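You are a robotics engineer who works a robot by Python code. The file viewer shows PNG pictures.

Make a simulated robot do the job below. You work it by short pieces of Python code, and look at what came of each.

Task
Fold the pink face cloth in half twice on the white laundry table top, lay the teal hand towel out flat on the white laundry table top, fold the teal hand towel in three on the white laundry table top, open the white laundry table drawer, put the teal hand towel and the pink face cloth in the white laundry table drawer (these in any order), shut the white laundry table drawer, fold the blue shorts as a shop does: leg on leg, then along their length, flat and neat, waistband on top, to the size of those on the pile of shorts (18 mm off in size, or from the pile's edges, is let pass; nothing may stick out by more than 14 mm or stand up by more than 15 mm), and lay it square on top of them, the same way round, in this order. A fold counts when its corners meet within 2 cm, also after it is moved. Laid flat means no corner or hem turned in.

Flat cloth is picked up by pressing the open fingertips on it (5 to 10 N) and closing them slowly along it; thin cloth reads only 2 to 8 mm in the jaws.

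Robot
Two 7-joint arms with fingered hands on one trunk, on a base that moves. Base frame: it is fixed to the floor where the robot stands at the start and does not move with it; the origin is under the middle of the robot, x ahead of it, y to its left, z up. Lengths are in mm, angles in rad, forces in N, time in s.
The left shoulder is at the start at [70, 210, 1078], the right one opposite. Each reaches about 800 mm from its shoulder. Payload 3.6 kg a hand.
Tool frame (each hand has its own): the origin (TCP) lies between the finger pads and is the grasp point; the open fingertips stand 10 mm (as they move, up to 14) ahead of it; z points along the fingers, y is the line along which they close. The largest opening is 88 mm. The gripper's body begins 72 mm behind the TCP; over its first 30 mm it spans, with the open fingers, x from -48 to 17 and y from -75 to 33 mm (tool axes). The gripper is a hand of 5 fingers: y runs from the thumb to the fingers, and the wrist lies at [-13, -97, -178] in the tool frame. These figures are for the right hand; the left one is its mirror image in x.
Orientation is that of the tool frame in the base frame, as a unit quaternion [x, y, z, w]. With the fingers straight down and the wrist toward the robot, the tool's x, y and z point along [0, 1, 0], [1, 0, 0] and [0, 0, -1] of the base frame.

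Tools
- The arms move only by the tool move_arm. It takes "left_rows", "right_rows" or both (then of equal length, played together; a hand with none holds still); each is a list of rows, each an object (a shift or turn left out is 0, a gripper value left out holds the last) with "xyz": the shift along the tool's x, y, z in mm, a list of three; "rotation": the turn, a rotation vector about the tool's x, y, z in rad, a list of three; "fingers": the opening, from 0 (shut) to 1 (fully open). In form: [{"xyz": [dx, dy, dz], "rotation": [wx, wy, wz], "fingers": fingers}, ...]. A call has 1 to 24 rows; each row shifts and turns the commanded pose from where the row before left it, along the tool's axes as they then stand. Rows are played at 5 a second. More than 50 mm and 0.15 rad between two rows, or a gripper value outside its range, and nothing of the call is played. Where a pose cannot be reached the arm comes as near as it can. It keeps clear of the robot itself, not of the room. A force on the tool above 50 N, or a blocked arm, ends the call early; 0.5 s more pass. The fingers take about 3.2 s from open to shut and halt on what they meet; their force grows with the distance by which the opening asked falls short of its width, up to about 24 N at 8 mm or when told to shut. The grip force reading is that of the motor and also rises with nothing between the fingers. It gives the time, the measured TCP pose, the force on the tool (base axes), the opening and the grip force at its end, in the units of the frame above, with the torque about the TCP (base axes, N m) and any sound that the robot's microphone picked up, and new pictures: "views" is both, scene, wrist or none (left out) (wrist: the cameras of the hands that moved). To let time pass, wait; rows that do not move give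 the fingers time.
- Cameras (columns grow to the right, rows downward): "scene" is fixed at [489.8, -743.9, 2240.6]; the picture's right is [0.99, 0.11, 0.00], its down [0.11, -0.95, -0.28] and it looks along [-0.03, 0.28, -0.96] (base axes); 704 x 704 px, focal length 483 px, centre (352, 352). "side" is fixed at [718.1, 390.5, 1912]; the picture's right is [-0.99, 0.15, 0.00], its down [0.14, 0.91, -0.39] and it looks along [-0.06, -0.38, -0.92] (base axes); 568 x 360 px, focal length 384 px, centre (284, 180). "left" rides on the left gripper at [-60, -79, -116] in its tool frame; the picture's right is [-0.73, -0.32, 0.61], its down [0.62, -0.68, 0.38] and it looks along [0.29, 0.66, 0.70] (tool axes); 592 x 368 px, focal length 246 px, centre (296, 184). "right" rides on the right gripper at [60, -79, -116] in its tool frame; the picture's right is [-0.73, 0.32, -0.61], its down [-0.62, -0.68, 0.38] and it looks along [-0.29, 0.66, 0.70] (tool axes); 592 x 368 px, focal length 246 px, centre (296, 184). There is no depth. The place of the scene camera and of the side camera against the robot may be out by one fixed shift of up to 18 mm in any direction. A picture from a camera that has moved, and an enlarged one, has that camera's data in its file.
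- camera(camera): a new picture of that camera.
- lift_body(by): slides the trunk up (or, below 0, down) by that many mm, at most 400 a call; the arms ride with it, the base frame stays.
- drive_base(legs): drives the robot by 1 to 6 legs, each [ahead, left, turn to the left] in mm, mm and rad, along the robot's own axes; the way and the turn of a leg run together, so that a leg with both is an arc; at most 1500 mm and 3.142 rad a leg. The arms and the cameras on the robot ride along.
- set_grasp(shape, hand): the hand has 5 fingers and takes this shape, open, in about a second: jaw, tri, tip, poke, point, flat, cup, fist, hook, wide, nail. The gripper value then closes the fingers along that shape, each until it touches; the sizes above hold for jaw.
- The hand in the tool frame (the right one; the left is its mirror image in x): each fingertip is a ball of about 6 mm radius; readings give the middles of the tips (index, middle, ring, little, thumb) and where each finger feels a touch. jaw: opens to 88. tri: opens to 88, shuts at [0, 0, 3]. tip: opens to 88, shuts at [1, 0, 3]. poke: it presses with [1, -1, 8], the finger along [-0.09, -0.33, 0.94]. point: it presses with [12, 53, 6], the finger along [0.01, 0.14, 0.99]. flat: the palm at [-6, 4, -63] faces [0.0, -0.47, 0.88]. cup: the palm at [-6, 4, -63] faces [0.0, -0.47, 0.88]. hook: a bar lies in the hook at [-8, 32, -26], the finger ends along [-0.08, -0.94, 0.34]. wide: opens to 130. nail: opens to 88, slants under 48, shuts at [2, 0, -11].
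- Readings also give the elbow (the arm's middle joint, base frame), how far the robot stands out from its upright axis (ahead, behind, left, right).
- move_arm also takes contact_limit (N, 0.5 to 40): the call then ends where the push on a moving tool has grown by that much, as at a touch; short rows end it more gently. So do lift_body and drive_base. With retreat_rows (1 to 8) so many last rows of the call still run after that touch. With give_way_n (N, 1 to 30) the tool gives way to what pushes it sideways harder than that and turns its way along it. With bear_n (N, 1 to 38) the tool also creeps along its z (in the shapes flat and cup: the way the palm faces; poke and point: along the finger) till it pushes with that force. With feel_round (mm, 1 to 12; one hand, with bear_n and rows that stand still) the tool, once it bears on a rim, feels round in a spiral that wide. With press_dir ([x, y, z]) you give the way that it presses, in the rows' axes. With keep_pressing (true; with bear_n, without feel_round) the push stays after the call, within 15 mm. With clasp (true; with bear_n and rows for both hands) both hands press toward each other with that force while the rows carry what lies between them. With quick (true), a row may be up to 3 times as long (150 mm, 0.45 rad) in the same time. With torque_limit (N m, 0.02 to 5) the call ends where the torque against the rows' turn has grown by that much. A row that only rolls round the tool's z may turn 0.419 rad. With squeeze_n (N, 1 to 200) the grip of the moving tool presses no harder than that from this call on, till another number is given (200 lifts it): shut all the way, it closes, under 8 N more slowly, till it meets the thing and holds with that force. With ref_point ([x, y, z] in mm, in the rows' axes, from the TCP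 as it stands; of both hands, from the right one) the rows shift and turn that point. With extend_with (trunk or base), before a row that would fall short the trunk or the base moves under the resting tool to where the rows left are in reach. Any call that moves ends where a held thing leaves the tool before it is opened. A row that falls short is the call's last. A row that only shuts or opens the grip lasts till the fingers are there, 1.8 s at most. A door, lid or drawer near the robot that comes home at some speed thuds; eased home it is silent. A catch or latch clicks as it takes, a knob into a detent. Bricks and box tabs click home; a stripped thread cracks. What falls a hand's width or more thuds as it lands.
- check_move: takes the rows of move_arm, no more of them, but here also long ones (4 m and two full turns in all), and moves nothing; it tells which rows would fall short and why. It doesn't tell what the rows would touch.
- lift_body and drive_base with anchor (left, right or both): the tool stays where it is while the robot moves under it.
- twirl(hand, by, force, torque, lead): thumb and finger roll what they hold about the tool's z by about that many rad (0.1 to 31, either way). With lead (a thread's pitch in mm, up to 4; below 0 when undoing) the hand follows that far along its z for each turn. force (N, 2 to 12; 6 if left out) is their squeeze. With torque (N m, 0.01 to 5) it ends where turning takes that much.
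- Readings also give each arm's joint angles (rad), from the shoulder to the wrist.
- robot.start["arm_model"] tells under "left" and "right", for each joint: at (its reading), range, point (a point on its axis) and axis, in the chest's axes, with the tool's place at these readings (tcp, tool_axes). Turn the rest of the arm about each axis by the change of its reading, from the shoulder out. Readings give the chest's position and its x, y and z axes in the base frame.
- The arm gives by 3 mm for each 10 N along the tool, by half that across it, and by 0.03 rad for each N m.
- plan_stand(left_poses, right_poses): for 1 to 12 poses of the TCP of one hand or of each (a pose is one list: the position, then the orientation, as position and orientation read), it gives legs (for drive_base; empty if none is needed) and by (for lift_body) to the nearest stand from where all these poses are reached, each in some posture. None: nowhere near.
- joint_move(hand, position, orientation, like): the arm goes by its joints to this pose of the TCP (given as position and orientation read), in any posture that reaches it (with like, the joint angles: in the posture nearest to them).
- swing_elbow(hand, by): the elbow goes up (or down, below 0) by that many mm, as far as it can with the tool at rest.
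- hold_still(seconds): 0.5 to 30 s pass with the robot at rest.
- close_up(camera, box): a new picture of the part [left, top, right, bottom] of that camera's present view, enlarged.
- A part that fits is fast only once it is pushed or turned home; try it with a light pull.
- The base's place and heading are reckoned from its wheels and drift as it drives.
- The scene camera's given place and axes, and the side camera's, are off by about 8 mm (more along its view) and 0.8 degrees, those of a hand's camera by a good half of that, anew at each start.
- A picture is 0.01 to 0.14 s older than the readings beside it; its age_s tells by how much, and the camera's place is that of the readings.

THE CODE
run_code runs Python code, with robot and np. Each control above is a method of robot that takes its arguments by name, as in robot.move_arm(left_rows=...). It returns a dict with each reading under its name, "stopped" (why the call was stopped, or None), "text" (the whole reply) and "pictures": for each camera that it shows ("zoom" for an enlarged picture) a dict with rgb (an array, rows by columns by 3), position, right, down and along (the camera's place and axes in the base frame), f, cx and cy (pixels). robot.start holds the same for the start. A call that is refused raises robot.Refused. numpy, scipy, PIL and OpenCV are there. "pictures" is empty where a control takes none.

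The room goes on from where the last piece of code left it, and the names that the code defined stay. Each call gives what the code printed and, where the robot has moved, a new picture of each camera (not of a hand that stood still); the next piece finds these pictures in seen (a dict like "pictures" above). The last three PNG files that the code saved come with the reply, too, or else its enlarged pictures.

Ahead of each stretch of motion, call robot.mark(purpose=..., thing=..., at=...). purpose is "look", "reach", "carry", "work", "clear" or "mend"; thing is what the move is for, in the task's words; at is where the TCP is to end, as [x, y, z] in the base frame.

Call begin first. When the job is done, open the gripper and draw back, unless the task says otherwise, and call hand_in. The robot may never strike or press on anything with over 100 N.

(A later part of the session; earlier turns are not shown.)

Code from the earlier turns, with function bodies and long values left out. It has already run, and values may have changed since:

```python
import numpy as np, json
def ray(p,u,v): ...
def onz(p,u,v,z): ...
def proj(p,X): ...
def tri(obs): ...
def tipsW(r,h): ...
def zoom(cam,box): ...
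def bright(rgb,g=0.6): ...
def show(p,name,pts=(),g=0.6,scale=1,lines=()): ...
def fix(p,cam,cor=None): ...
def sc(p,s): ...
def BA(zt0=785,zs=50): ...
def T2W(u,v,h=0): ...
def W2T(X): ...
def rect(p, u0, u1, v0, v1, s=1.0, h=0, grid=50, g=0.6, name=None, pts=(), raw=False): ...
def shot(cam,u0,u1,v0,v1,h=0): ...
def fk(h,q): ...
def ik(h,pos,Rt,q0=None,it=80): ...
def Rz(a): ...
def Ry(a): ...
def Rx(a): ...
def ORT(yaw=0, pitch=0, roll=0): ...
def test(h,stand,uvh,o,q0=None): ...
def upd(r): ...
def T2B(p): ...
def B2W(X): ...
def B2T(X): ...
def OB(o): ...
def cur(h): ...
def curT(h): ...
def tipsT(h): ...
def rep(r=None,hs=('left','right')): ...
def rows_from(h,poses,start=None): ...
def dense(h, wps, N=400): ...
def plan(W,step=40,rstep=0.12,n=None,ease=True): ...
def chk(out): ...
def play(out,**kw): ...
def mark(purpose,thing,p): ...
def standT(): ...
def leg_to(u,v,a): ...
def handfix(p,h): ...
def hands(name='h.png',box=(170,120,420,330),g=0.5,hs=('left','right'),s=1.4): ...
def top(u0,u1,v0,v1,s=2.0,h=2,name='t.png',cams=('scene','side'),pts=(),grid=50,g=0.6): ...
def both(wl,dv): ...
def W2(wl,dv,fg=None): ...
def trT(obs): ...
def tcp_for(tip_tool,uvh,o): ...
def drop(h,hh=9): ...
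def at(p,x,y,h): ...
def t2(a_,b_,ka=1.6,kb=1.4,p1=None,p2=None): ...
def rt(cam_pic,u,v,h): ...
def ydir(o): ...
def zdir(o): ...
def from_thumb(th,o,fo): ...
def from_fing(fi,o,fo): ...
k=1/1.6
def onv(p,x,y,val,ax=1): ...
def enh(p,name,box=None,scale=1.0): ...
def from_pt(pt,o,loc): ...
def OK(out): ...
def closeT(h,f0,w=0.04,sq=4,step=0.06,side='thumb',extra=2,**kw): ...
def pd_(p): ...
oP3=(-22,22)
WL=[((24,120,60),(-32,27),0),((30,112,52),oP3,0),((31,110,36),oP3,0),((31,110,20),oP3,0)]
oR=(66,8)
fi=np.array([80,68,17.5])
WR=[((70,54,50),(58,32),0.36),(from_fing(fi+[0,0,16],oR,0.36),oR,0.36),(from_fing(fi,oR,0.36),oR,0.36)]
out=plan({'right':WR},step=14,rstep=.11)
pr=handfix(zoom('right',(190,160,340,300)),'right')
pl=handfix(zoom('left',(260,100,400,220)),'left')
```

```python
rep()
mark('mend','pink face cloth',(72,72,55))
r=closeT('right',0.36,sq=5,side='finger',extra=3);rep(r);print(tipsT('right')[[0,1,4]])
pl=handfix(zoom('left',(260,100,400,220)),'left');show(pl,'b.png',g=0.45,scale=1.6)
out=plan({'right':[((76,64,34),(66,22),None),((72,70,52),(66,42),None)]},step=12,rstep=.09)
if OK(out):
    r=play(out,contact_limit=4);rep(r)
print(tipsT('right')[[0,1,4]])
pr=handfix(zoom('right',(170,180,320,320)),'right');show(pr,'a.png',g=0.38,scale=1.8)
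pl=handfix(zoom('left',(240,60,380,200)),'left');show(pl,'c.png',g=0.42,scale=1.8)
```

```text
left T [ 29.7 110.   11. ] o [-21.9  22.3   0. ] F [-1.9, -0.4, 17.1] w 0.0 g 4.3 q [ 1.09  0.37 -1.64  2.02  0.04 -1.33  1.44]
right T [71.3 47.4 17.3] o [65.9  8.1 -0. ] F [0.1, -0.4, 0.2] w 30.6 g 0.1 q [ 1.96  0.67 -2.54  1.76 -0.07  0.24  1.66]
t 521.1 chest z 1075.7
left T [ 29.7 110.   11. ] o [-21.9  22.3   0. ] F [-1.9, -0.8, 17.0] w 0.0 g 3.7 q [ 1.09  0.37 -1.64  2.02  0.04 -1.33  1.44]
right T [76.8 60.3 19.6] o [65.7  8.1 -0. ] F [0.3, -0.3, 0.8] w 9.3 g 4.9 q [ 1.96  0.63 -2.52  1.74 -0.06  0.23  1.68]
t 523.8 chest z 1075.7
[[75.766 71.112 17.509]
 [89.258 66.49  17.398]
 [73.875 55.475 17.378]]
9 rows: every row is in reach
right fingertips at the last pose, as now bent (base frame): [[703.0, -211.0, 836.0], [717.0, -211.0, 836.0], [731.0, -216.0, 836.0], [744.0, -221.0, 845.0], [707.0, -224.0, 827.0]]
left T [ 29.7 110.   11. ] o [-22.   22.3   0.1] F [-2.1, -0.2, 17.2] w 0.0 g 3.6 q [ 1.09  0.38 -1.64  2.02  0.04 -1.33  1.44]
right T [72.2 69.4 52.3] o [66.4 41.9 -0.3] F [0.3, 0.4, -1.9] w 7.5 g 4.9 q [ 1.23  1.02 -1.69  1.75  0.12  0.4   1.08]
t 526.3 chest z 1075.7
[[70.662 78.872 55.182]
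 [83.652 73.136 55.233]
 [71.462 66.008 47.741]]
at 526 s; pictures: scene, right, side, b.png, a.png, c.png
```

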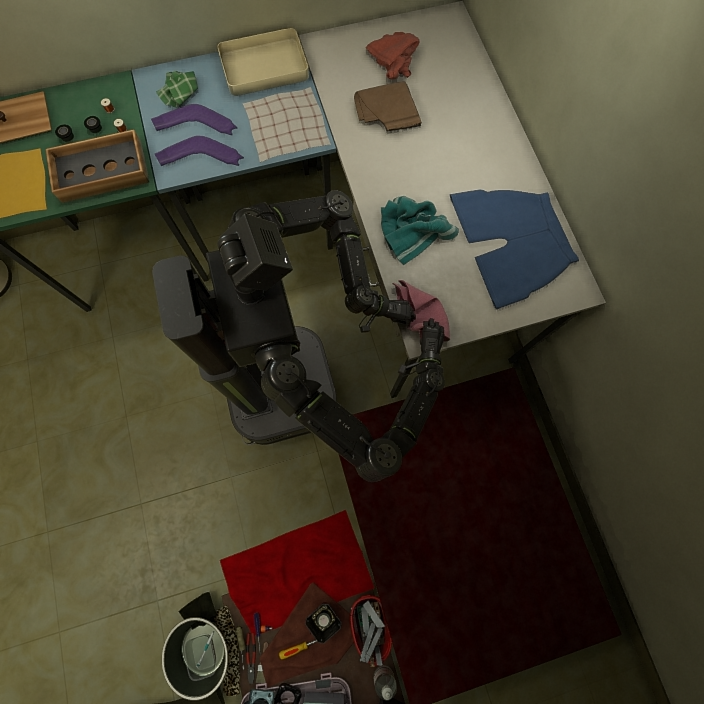

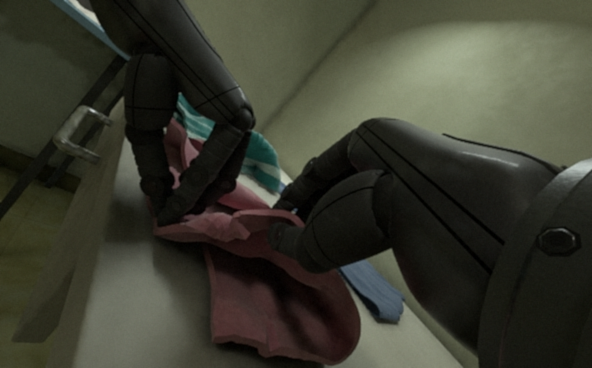

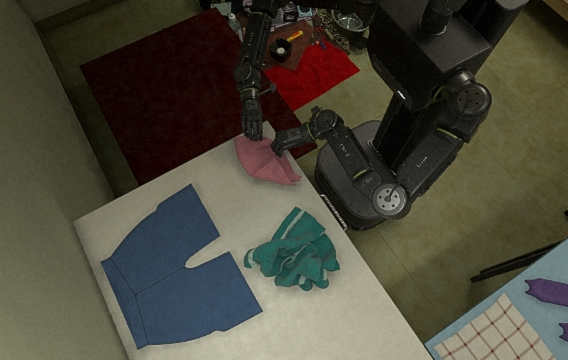

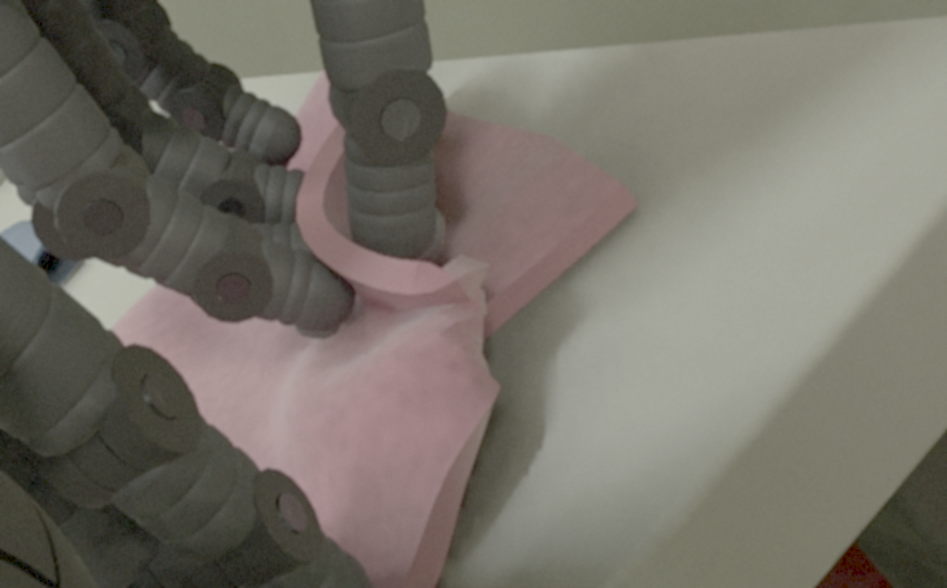

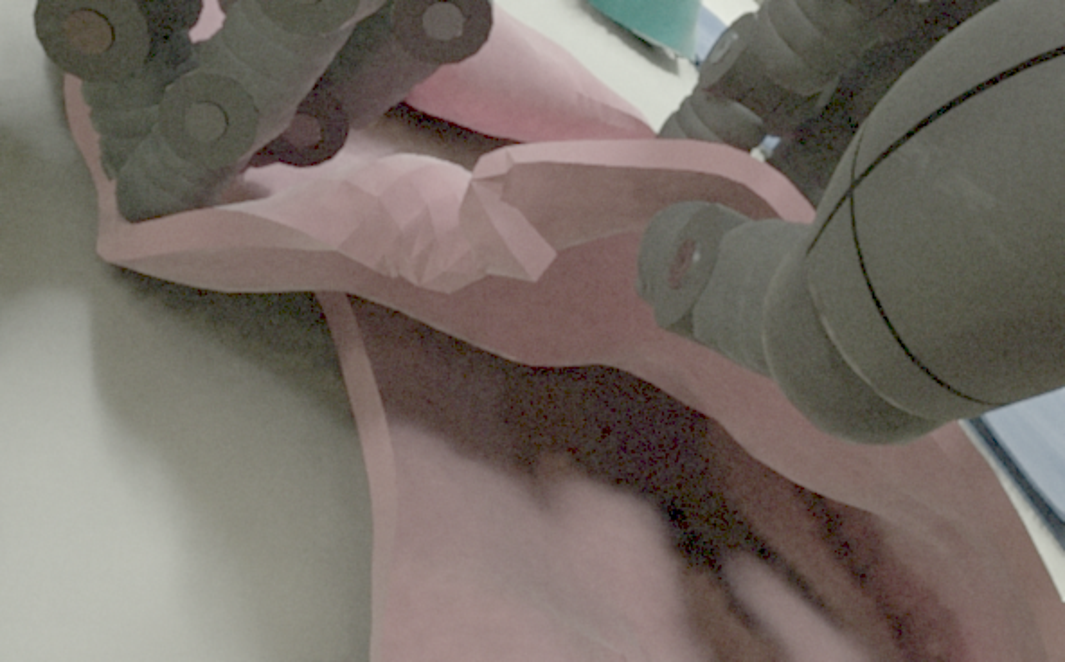

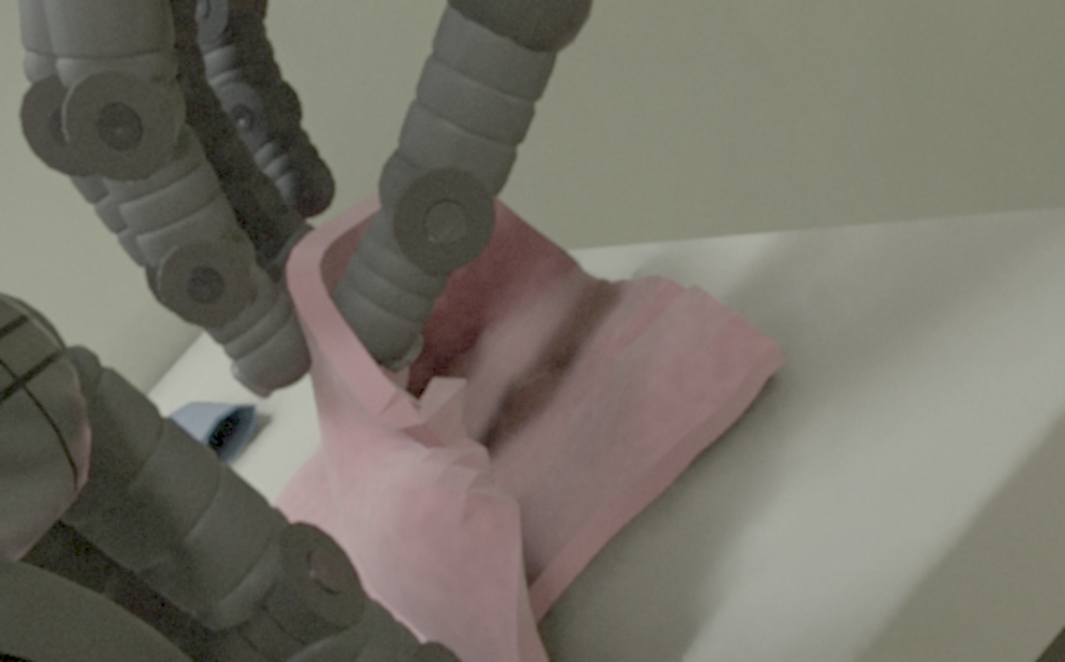

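```python
def avgzoom(cam,box,n=6):
    zs=[zoom(cam,box) for i in range(n)]
    p=dict(handfix(zs[0],cam) if cam in('left','right') else fix(zs[0],cam));p['rgb']=np.mean([z['rgb'].astype(float) for z in zs],0).astype(np.uint8);return p
pz=avgzoom('right',(185,200,285,262));enh(pz,'a.png',scale=2.2)
pz2=avgzoom('right',(200,215,360,330));show(pz2,'b.png',g=0.35,scale=2.0)
pz3=avgzoom('left',(270,105,370,175));enh(pz3,'c.png',scale=2.0)
```

```text
at 526 s; pictures: a.png, b.png, c.png
```

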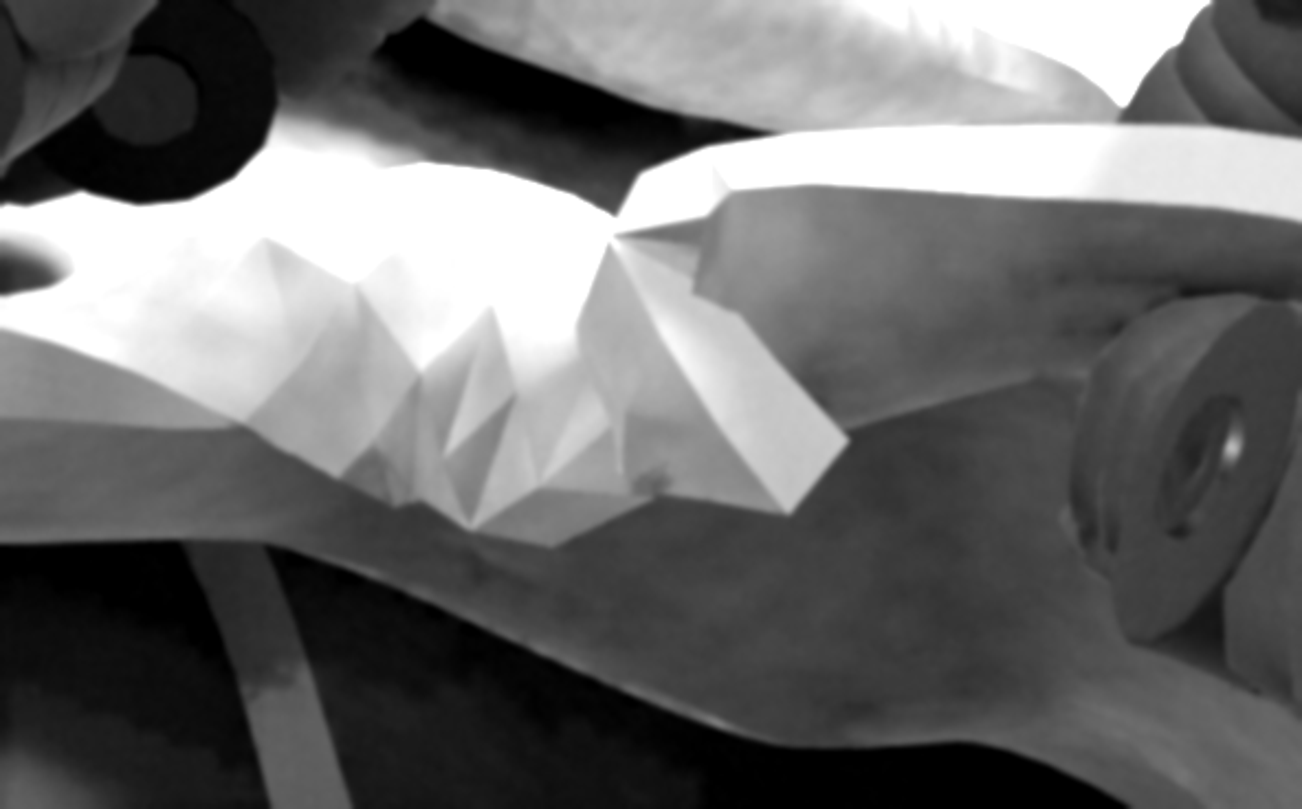

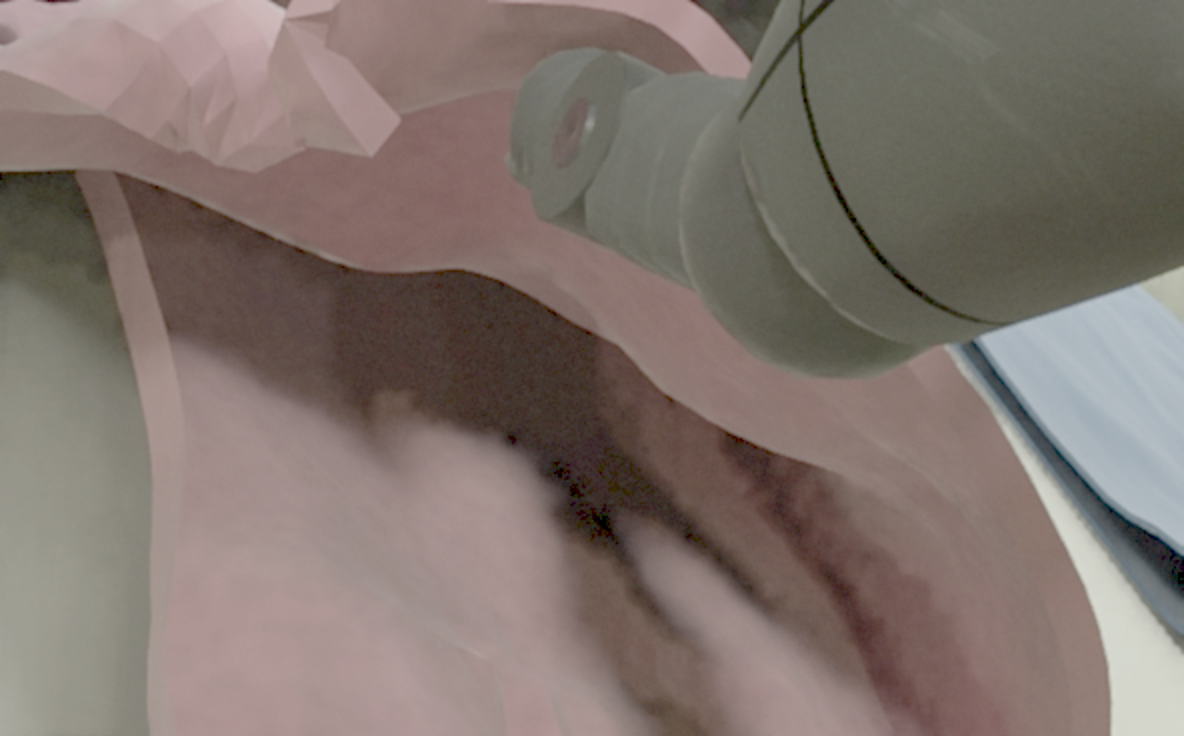

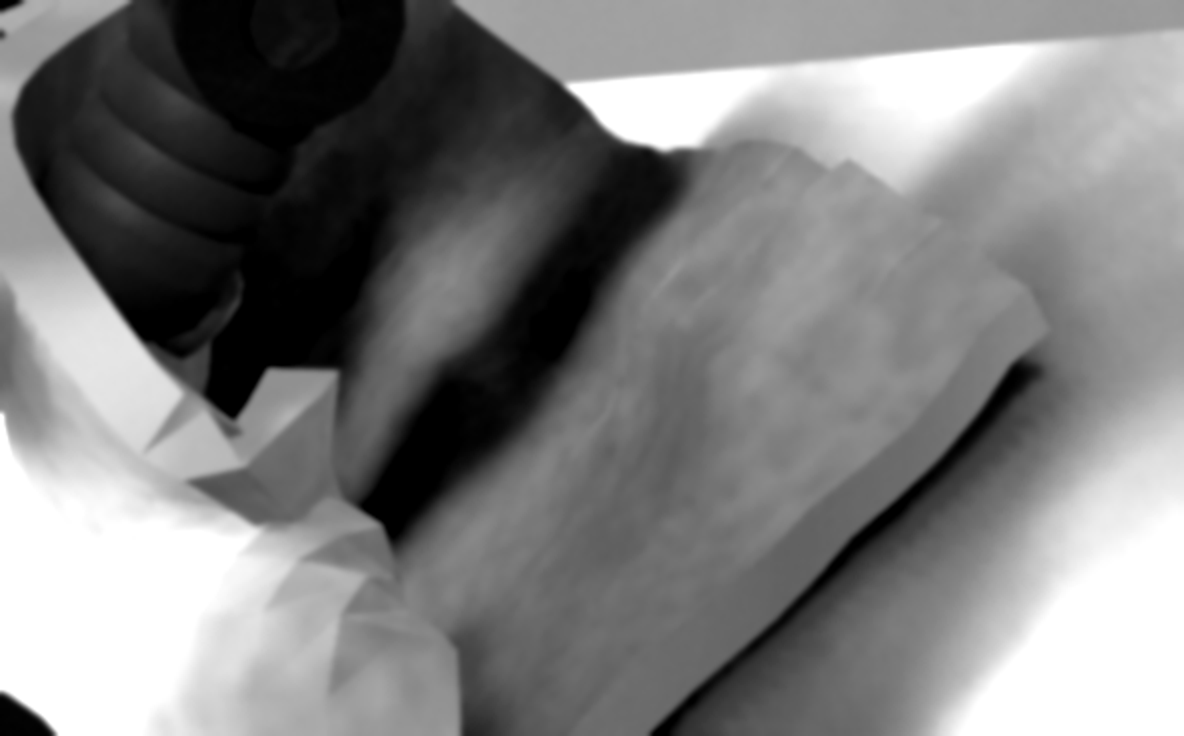

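```python
q_,_=curT('left')
WL=[(q_+[0,0,22],oP3,0),((15,150,62),(-28,24),0.2),((-5,215,70),(-35,26),0.35),((-10,235,70),(-38,28),0.35)]
WR=[((72,69,52),(66,42),None),((62,67,48),(66,42),None),((28,62,32),(66,42),None),((8,60,22),(66,42),None)]
out=plan({'left':WL,'right':WR},step=24)
mark('mend','pink face cloth',WR[-1][0])
if OK(out):
    r=play(out);rep(r)
top(-60,200,-20,300,s=2.3,h=8,name='t.png')
pr=handfix(zoom('right',(170,160,340,320)),'right');show(pr,'a.png',g=0.42,scale=1.6)
show(handfix(robot.camera(camera='left')['pictures']['left'],'left'),'c.png',g=0.45,scale=1.6)
```

```text
10 rows: every row is in reach
left fingertips at the last pose, as now bent (base frame): [[572.0, -107.0, 841.0], [575.0, -91.0, 841.0], [574.0, -76.0, 842.0], [574.0, -63.0, 851.0], [570.0, -98.0, 842.0]]
right fingertips at the last pose, as now bent (base frame): [[648.0, -245.0, 805.0], [662.0, -246.0, 805.0], [676.0, -250.0, 805.0], [687.0, -256.0, 813.0], [652.0, -257.0, 797.0]]
left T [ -9.9 235.1  63.3] o [-37.9  27.8  -0.2] F [0.1, 1.1, 0.6] w 31.5 g 0.1 q [ 1.15  1.01 -1.63  2.42  0.04 -0.83  1.29]
right T [ 8.3 60.6 21.5] o [66.2 41.9 -0.2] F [0.3, 0.3, -0.6] w 7.5 g 4.9 q [ 1.02  1.15 -1.6   1.93  0.16  0.36  0.89]
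t 528.7 chest z 1074.9
at 529 s; pictures: scene, right, left, side, t.png, a.png, c.png
```

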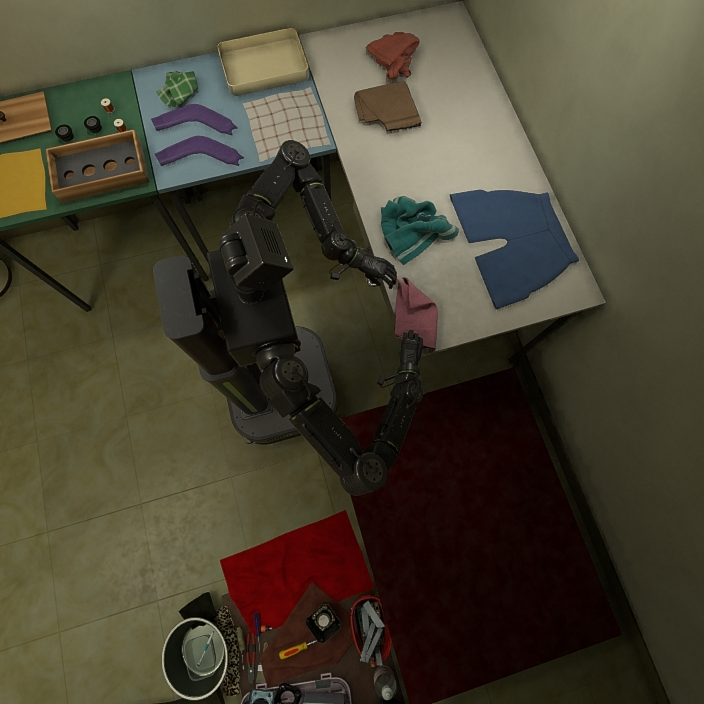

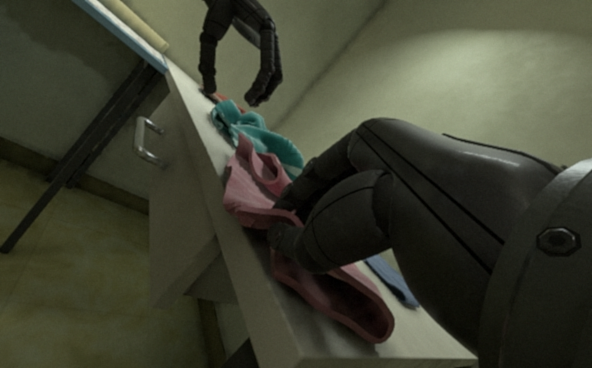

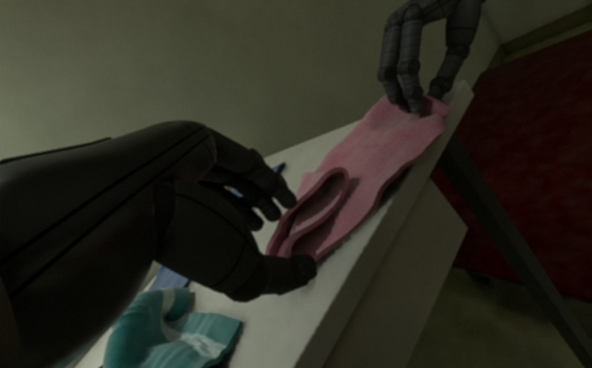

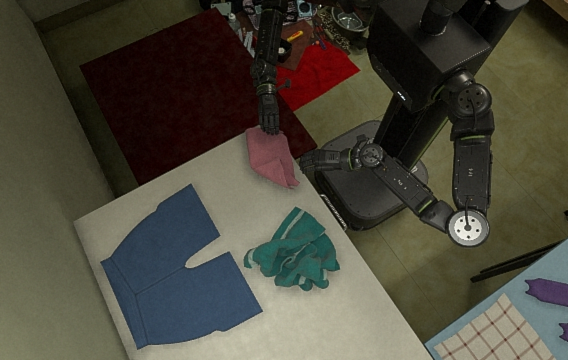

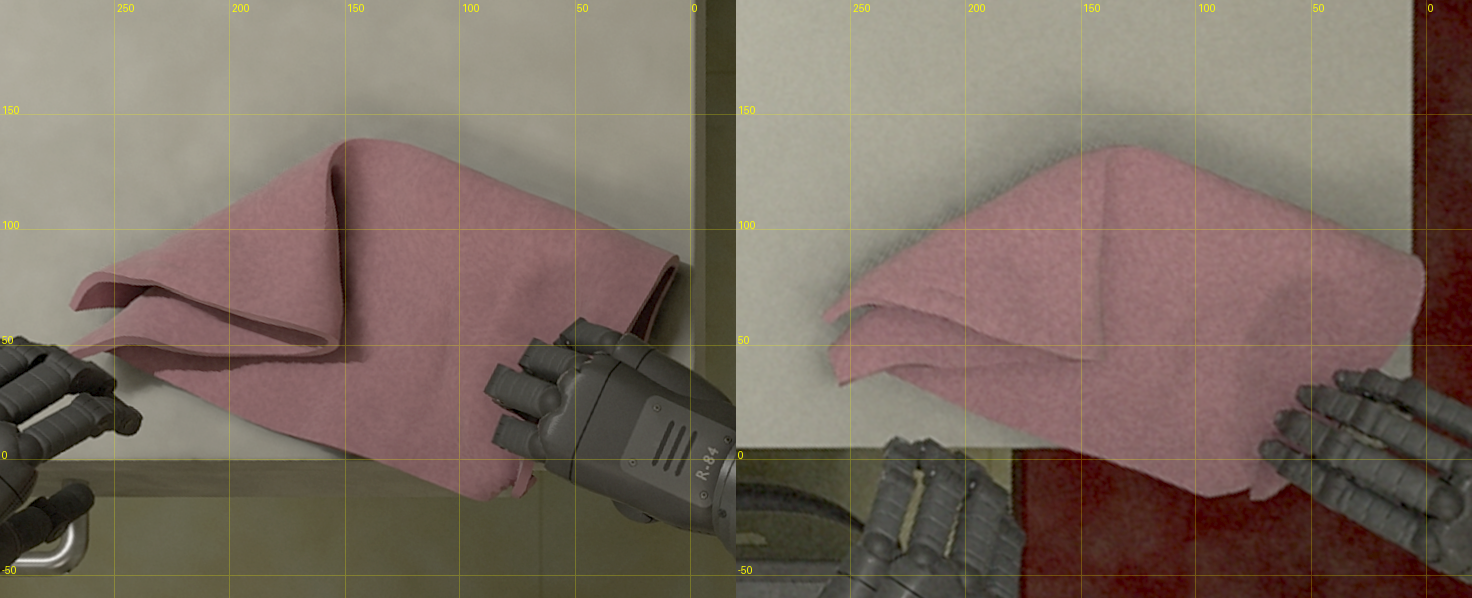

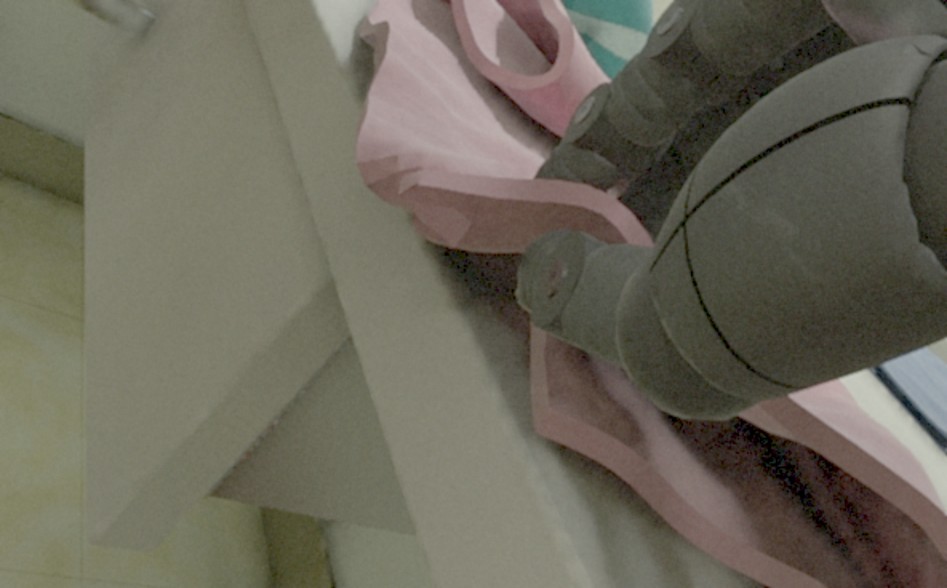

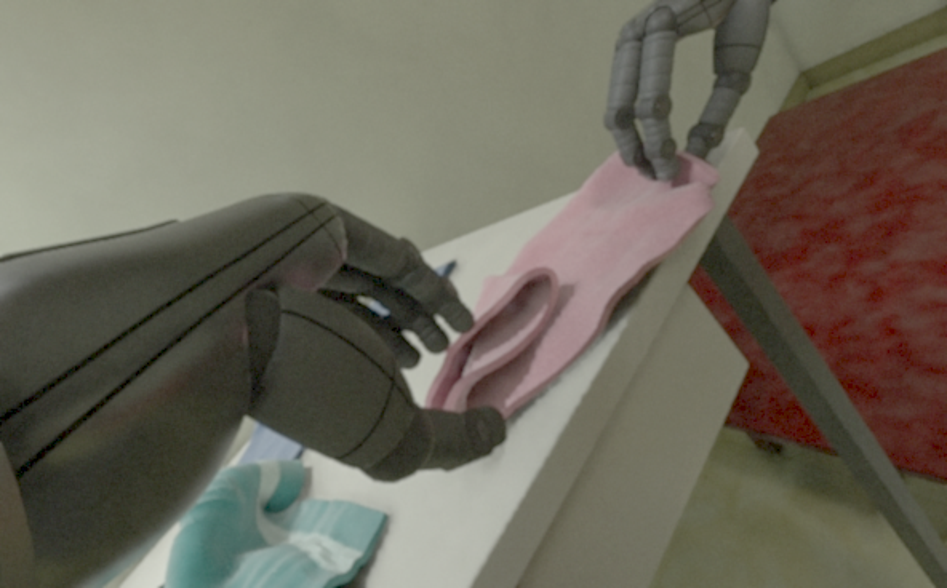

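```python
def openT(h,f1,w=0.07,side='thumb',n=4):
    rows=[];fp=w
    for ff in np.linspace(w,f1,n+1)[1:]:
        d=44*(ff-fp);fp=ff
        rows.append({'xyz':[0,{'thumb':d,'finger':-d,'mid':0}[side],0],'fingers':float(ff)})
    return upd(robot.move_arm(**{h+'_rows':rows}))
mark('mend','pink face cloth',(-22,55,10))
r=openT('right',0.3)
oR=(55,48)
WR=[(from_thumb((2,42,15),(64,43),0.3),(64,43),0.32),(from_thumb((-14,38,8),(60,45),0.35),(60,45),0.38),(from_thumb((-26,48,-4),oR,0.4),oR,0.4)]
out=plan({'right':WR},step=12)
if OK(out):
    r=play(out);rep(r)
print(tipsT('right')[[0,1,4]])
pr=handfix(zoom('right',(220,170,340,280)),'right');show(pr,'a.png',g=0.42,scale=1.6)
pl=handfix(zoom('left',(400,80,490,160)),'left');show(pl,'c.png',g=0.45,scale=1.6)
ps=shot('scene',-45,45,30,120,10);show(ps,'b.png',scale=1.3)
```

```text
6 rows: every row is in reach
right fingertips at the last pose, as now bent (base frame): [[628.0, -248.0, 808.0], [641.0, -251.0, 808.0], [655.0, -256.0, 811.0], [666.0, -265.0, 818.0], [627.0, -274.0, 779.0]]
left T [ -9.6 235.2  63.1] o [-37.9  27.8  -0.2] F [0.1, 1.0, 0.9] w 31.5 g 0.0 q [ 1.15  1.01 -1.63  2.42  0.05 -0.83  1.29]
right T [-17.7  59.8  15.7] o [54.6 47.9  0.5] F [0.9, 0.3, -0.9] w 33.3 g 0.1 q [ 0.39  1.18 -1.05  2.08  0.56  0.24  0.34]
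t 532.3 chest z 1074.9
[[-11.662  77.721  30.029]
 [  0.312  68.142  30.817]
 [-25.504  48.572  -4.601]]
at 532 s; pictures: scene, right, side, a.png, c.png, b.png
```

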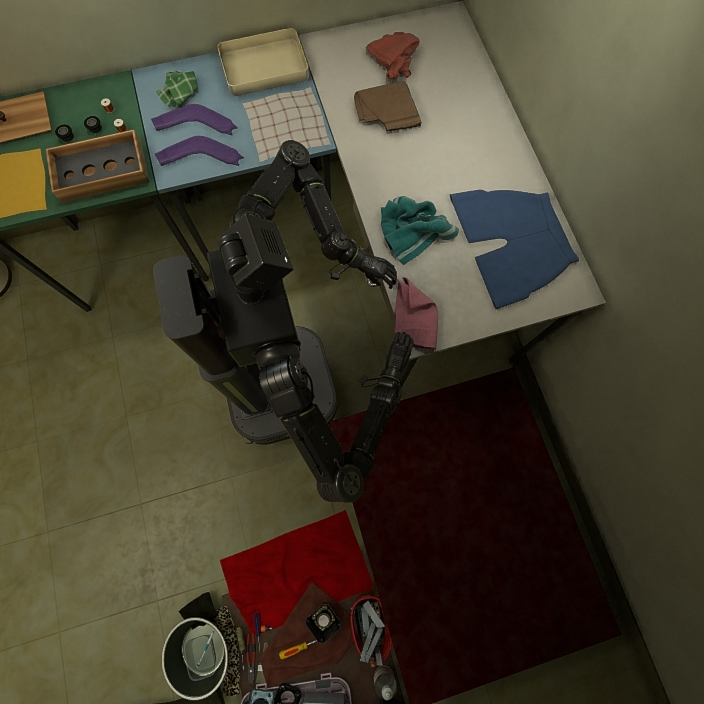

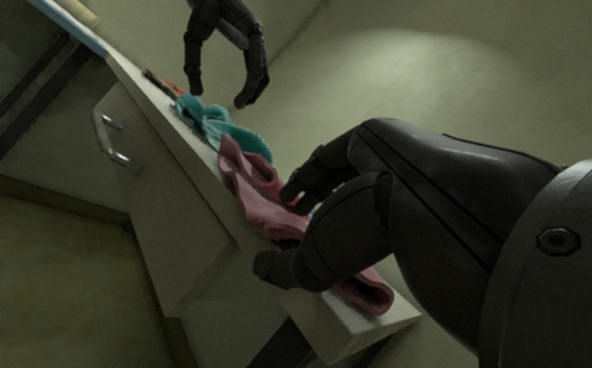

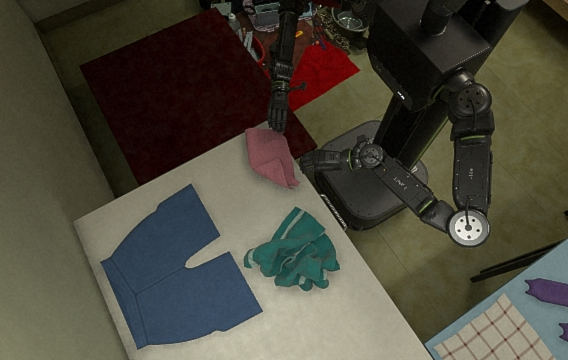

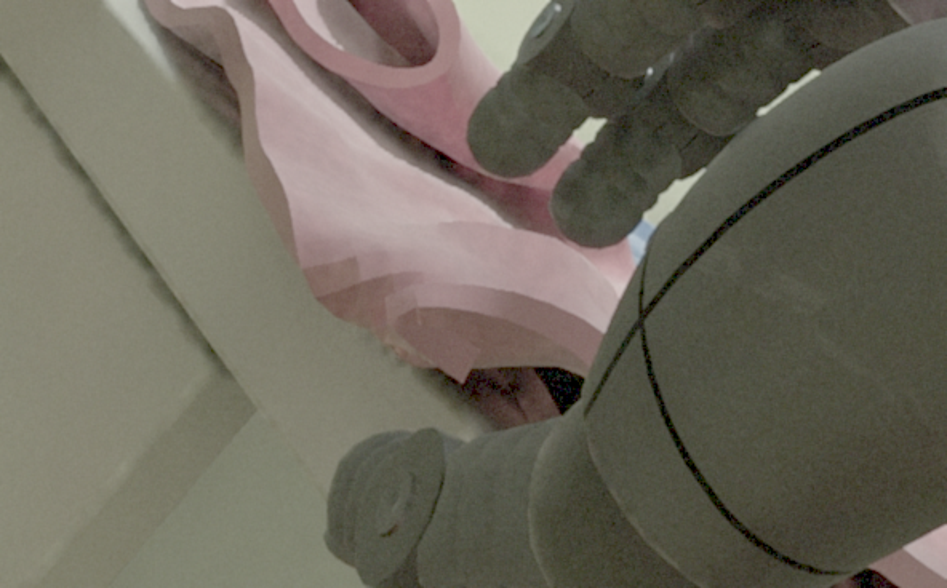

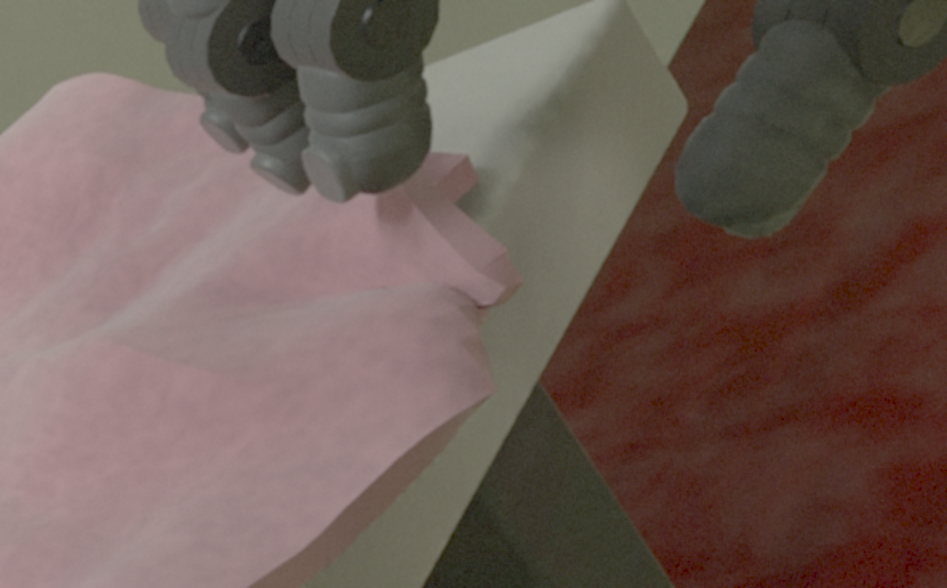

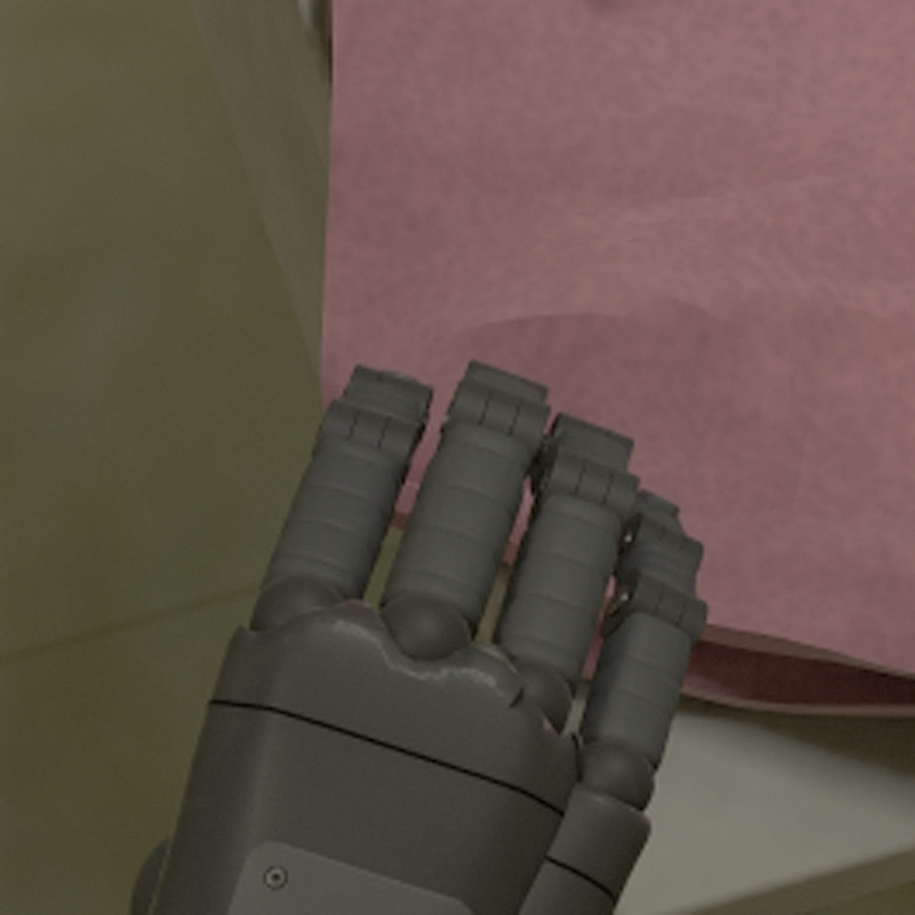

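```python
print('hp',trT([(pr,398*k,297*k),(pl,505*k,292*k)]))
print('front corner',trT([(pr,317*k,298*k),(pl,492*k,393*k)]))
print('tip',[onv(pr,463*k,380*k,vv) for vv in (62,66,70)], 'knot bottom',[onv(pr,398*k,355*k,vv) for vv in (70,74,78)])
print('table edge',[at(pr,410*k,362*k,2),at(pr,470*k,440*k,2)])
```

```text
hp (array([-10.8,  76.7,   6.3]), [0.3, 0.3])
front corner (array([-10. ,  86.5,  -0.9]), [0.4, 0.4])
tip [array([-10.3,  62. ,   5.7]), array([-4. , 66. ,  4.2]), array([ 2.3, 70. ,  2.6])] knot bottom [array([-12.1,  70. ,   2.4]), array([-6.4, 74. ,  0.8]), array([-0.8, 78. , -0.8])]
table edge [array([-8.8, 70.3,  2. ]), array([-10.9,  55.8,   2. ])]
at 532 s; pictures: none, as the robot has not moved
```

```python
oR=(55,48)
WR=[(from_thumb(p,oR,0.36),oR,0.36) for p in [(-17,60,-7),(-11,67,-3),(-9,69,5),(-8,70,9)]]
out=plan({'right':WR},n=8)
mark('mend','pink face cloth',WR[-1][0])
if OK(out):
    r=play(out,contact_limit=5);rep(r);print(tipsT('right')[[0,1,4]])
    pl=handfix(zoom('left',(400,80,490,160)),'left');show(pl,'b.png',g=0.45,scale=1.6)
    r=closeT('right',0.36,sq=4,extra=2);rep(r);print(tipsT('right')[[0,1,4]])
pr=handfix(zoom('right',(220,170,340,280)),'right');show(pr,'a.png',g=0.42,scale=1.6)
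pl=handfix(zoom('left',(400,80,490,160)),'left');show(pl,'c.png',g=0.45,scale=1.6)
```

```text
8 rows: every row is in reach
right fingertips at the last pose, as now bent (base frame): [[636.0, -219.0, 823.0], [650.0, -222.0, 823.0], [663.0, -227.0, 825.0], [674.0, -236.0, 833.0], [634.0, -251.0, 788.0]]
left T [ -9.5 235.3  63. ] o [-37.9  27.8  -0.2] F [0.2, 0.9, 0.8] w 31.5 g 0.0 q [ 1.15  1.01 -1.63  2.42  0.04 -0.83  1.29]
right T [-0.5 81.  27.5] o [55.1 48.  -0.1] F [0.6, 0.4, -1.7] w 31.2 g 0.0 q [ 0.46  1.11 -1.06  2.08  0.56  0.15  0.36]
t 534.5 chest z 1074.9
[[ 4.608 98.075 41.828]
 [16.949 89.726 42.713]
 [-8.187 70.472  9.192]]
left T [ -9.6 235.2  63. ] o [-37.9  27.8  -0.2] F [0.2, 0.9, 0.6] w 31.5 g 0.0 q [ 1.15  1.01 -1.63  2.42  0.05 -0.83  1.29]
right T [-5.8 72.9 17.2] o [55.1 48.  -0.1] F [0.7, 0.4, -0.7] w 8.7 g 4.0 q [ 0.44  1.12 -1.06  2.06  0.55  0.2   0.35]
t 536.6 chest z 1074.9
[[-5.872 81.419 21.165]
 [ 7.09  74.133 22.963]
 [-8.149 68.724 10.722]]
at 537 s; pictures: scene, right, side, b.png, a.png, c.png
```

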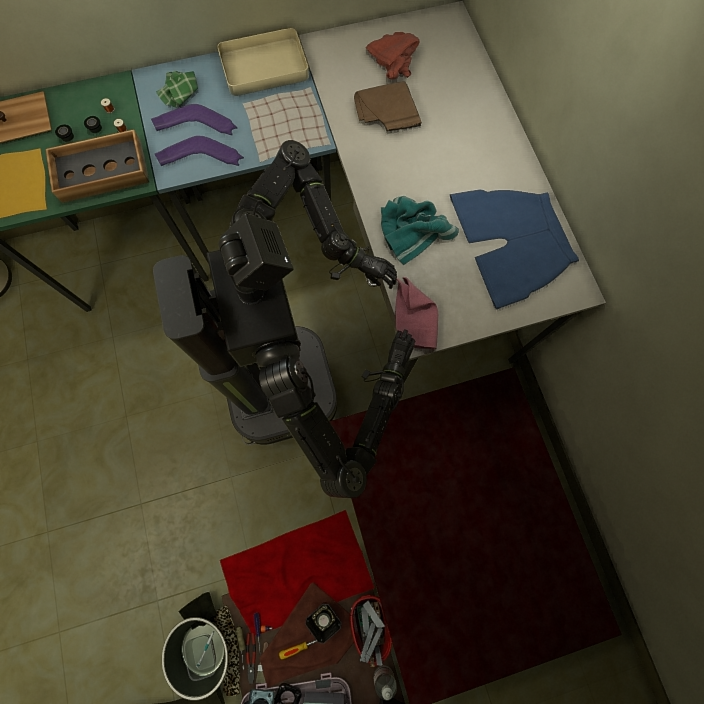

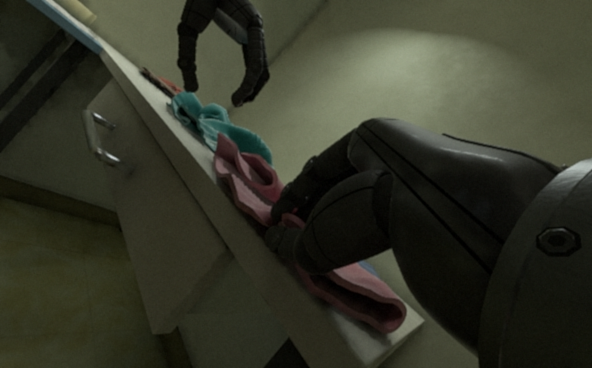

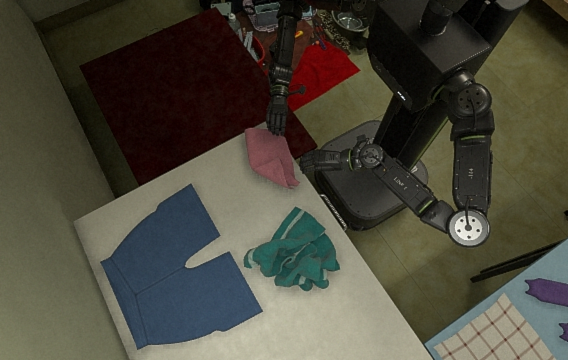

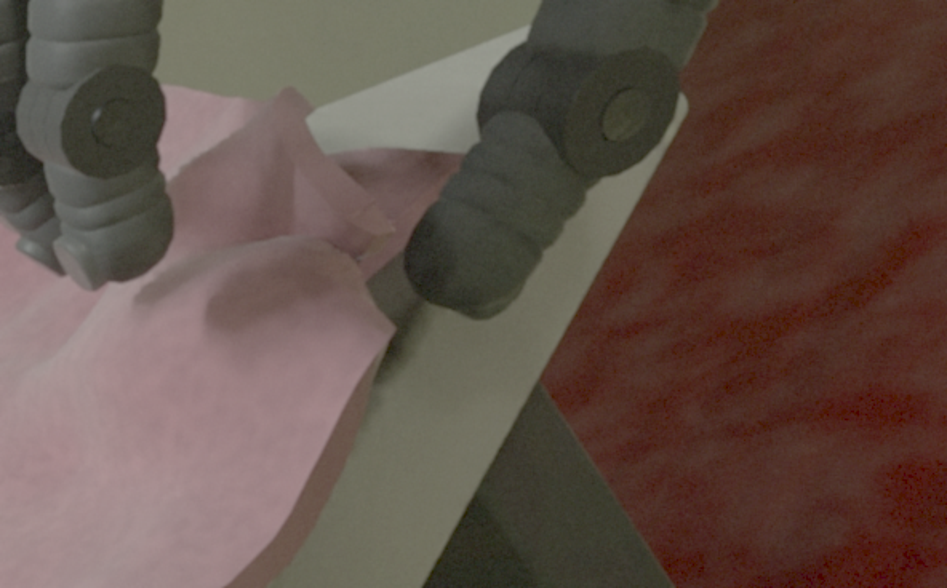

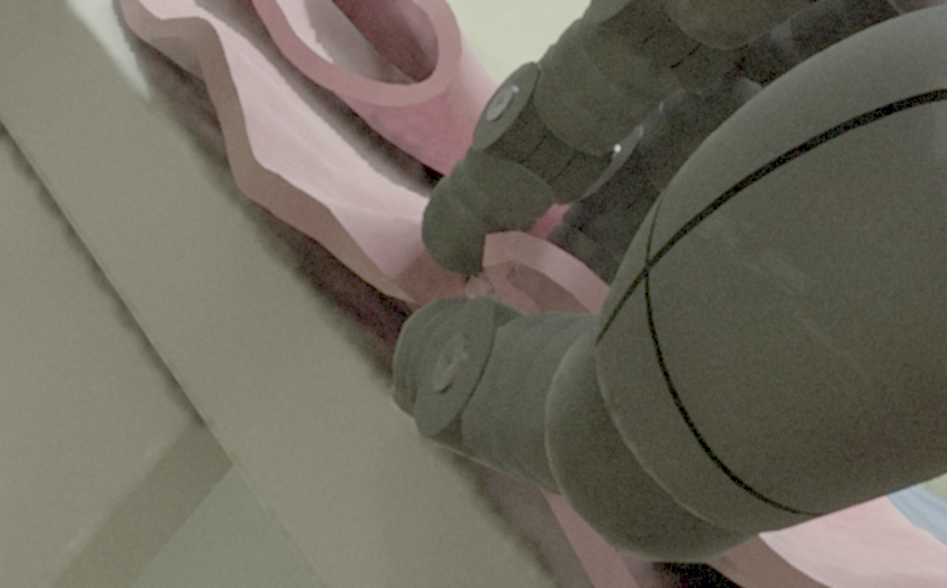

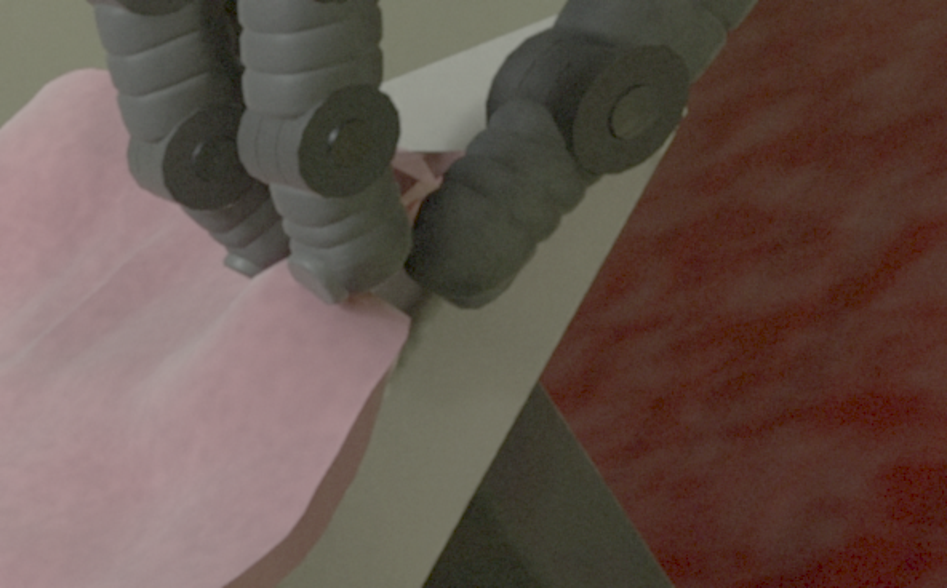

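```python
mark('mend','pink face cloth',curT('right')[0])
r=upd(robot.move_arm(right_rows=[{'fingers':0}]*7,squeeze_n=24));rep(r,('right',));print(tipsT('right')[[0,1,4]])
pr=handfix(zoom('right',(230,185,330,270)),'right');show(pr,'b.png',g=0.42,scale=1.6)
r=openT('right',0.3,w=0.04,side='mid',n=5);rep(r,('right',))
pr=handfix(zoom('right',(230,185,330,270)),'right');show(pr,'a.png',g=0.42,scale=1.6)
pl=handfix(zoom('left',(400,80,490,160)),'left');show(pl,'c.png',g=0.45,scale=1.6)
```

```text
right T [-5.6 72.9 17.3] o [55.1 48.  -0.1] F [0.6, 0.6, -0.7] w 2.4 g 23.9 q [ 0.44  1.12 -1.06  2.06  0.55  0.2   0.35]
t 538.3 chest z 1074.9
[[-9.161 79.546 18.529]
 [ 7.592 76.285 22.667]
 [-5.609 73.64  20.659]]
right T [-5.6 72.9 17.2] o [55.1 48.  -0.1] F [0.5, 0.4, -0.8] w 24.3 g 0.1 q [ 0.44  1.12 -1.06  2.06  0.55  0.2   0.35]
t 540.5 chest z 1074.9
at 541 s; pictures: scene, right, side, b.png, a.png, c.png
```

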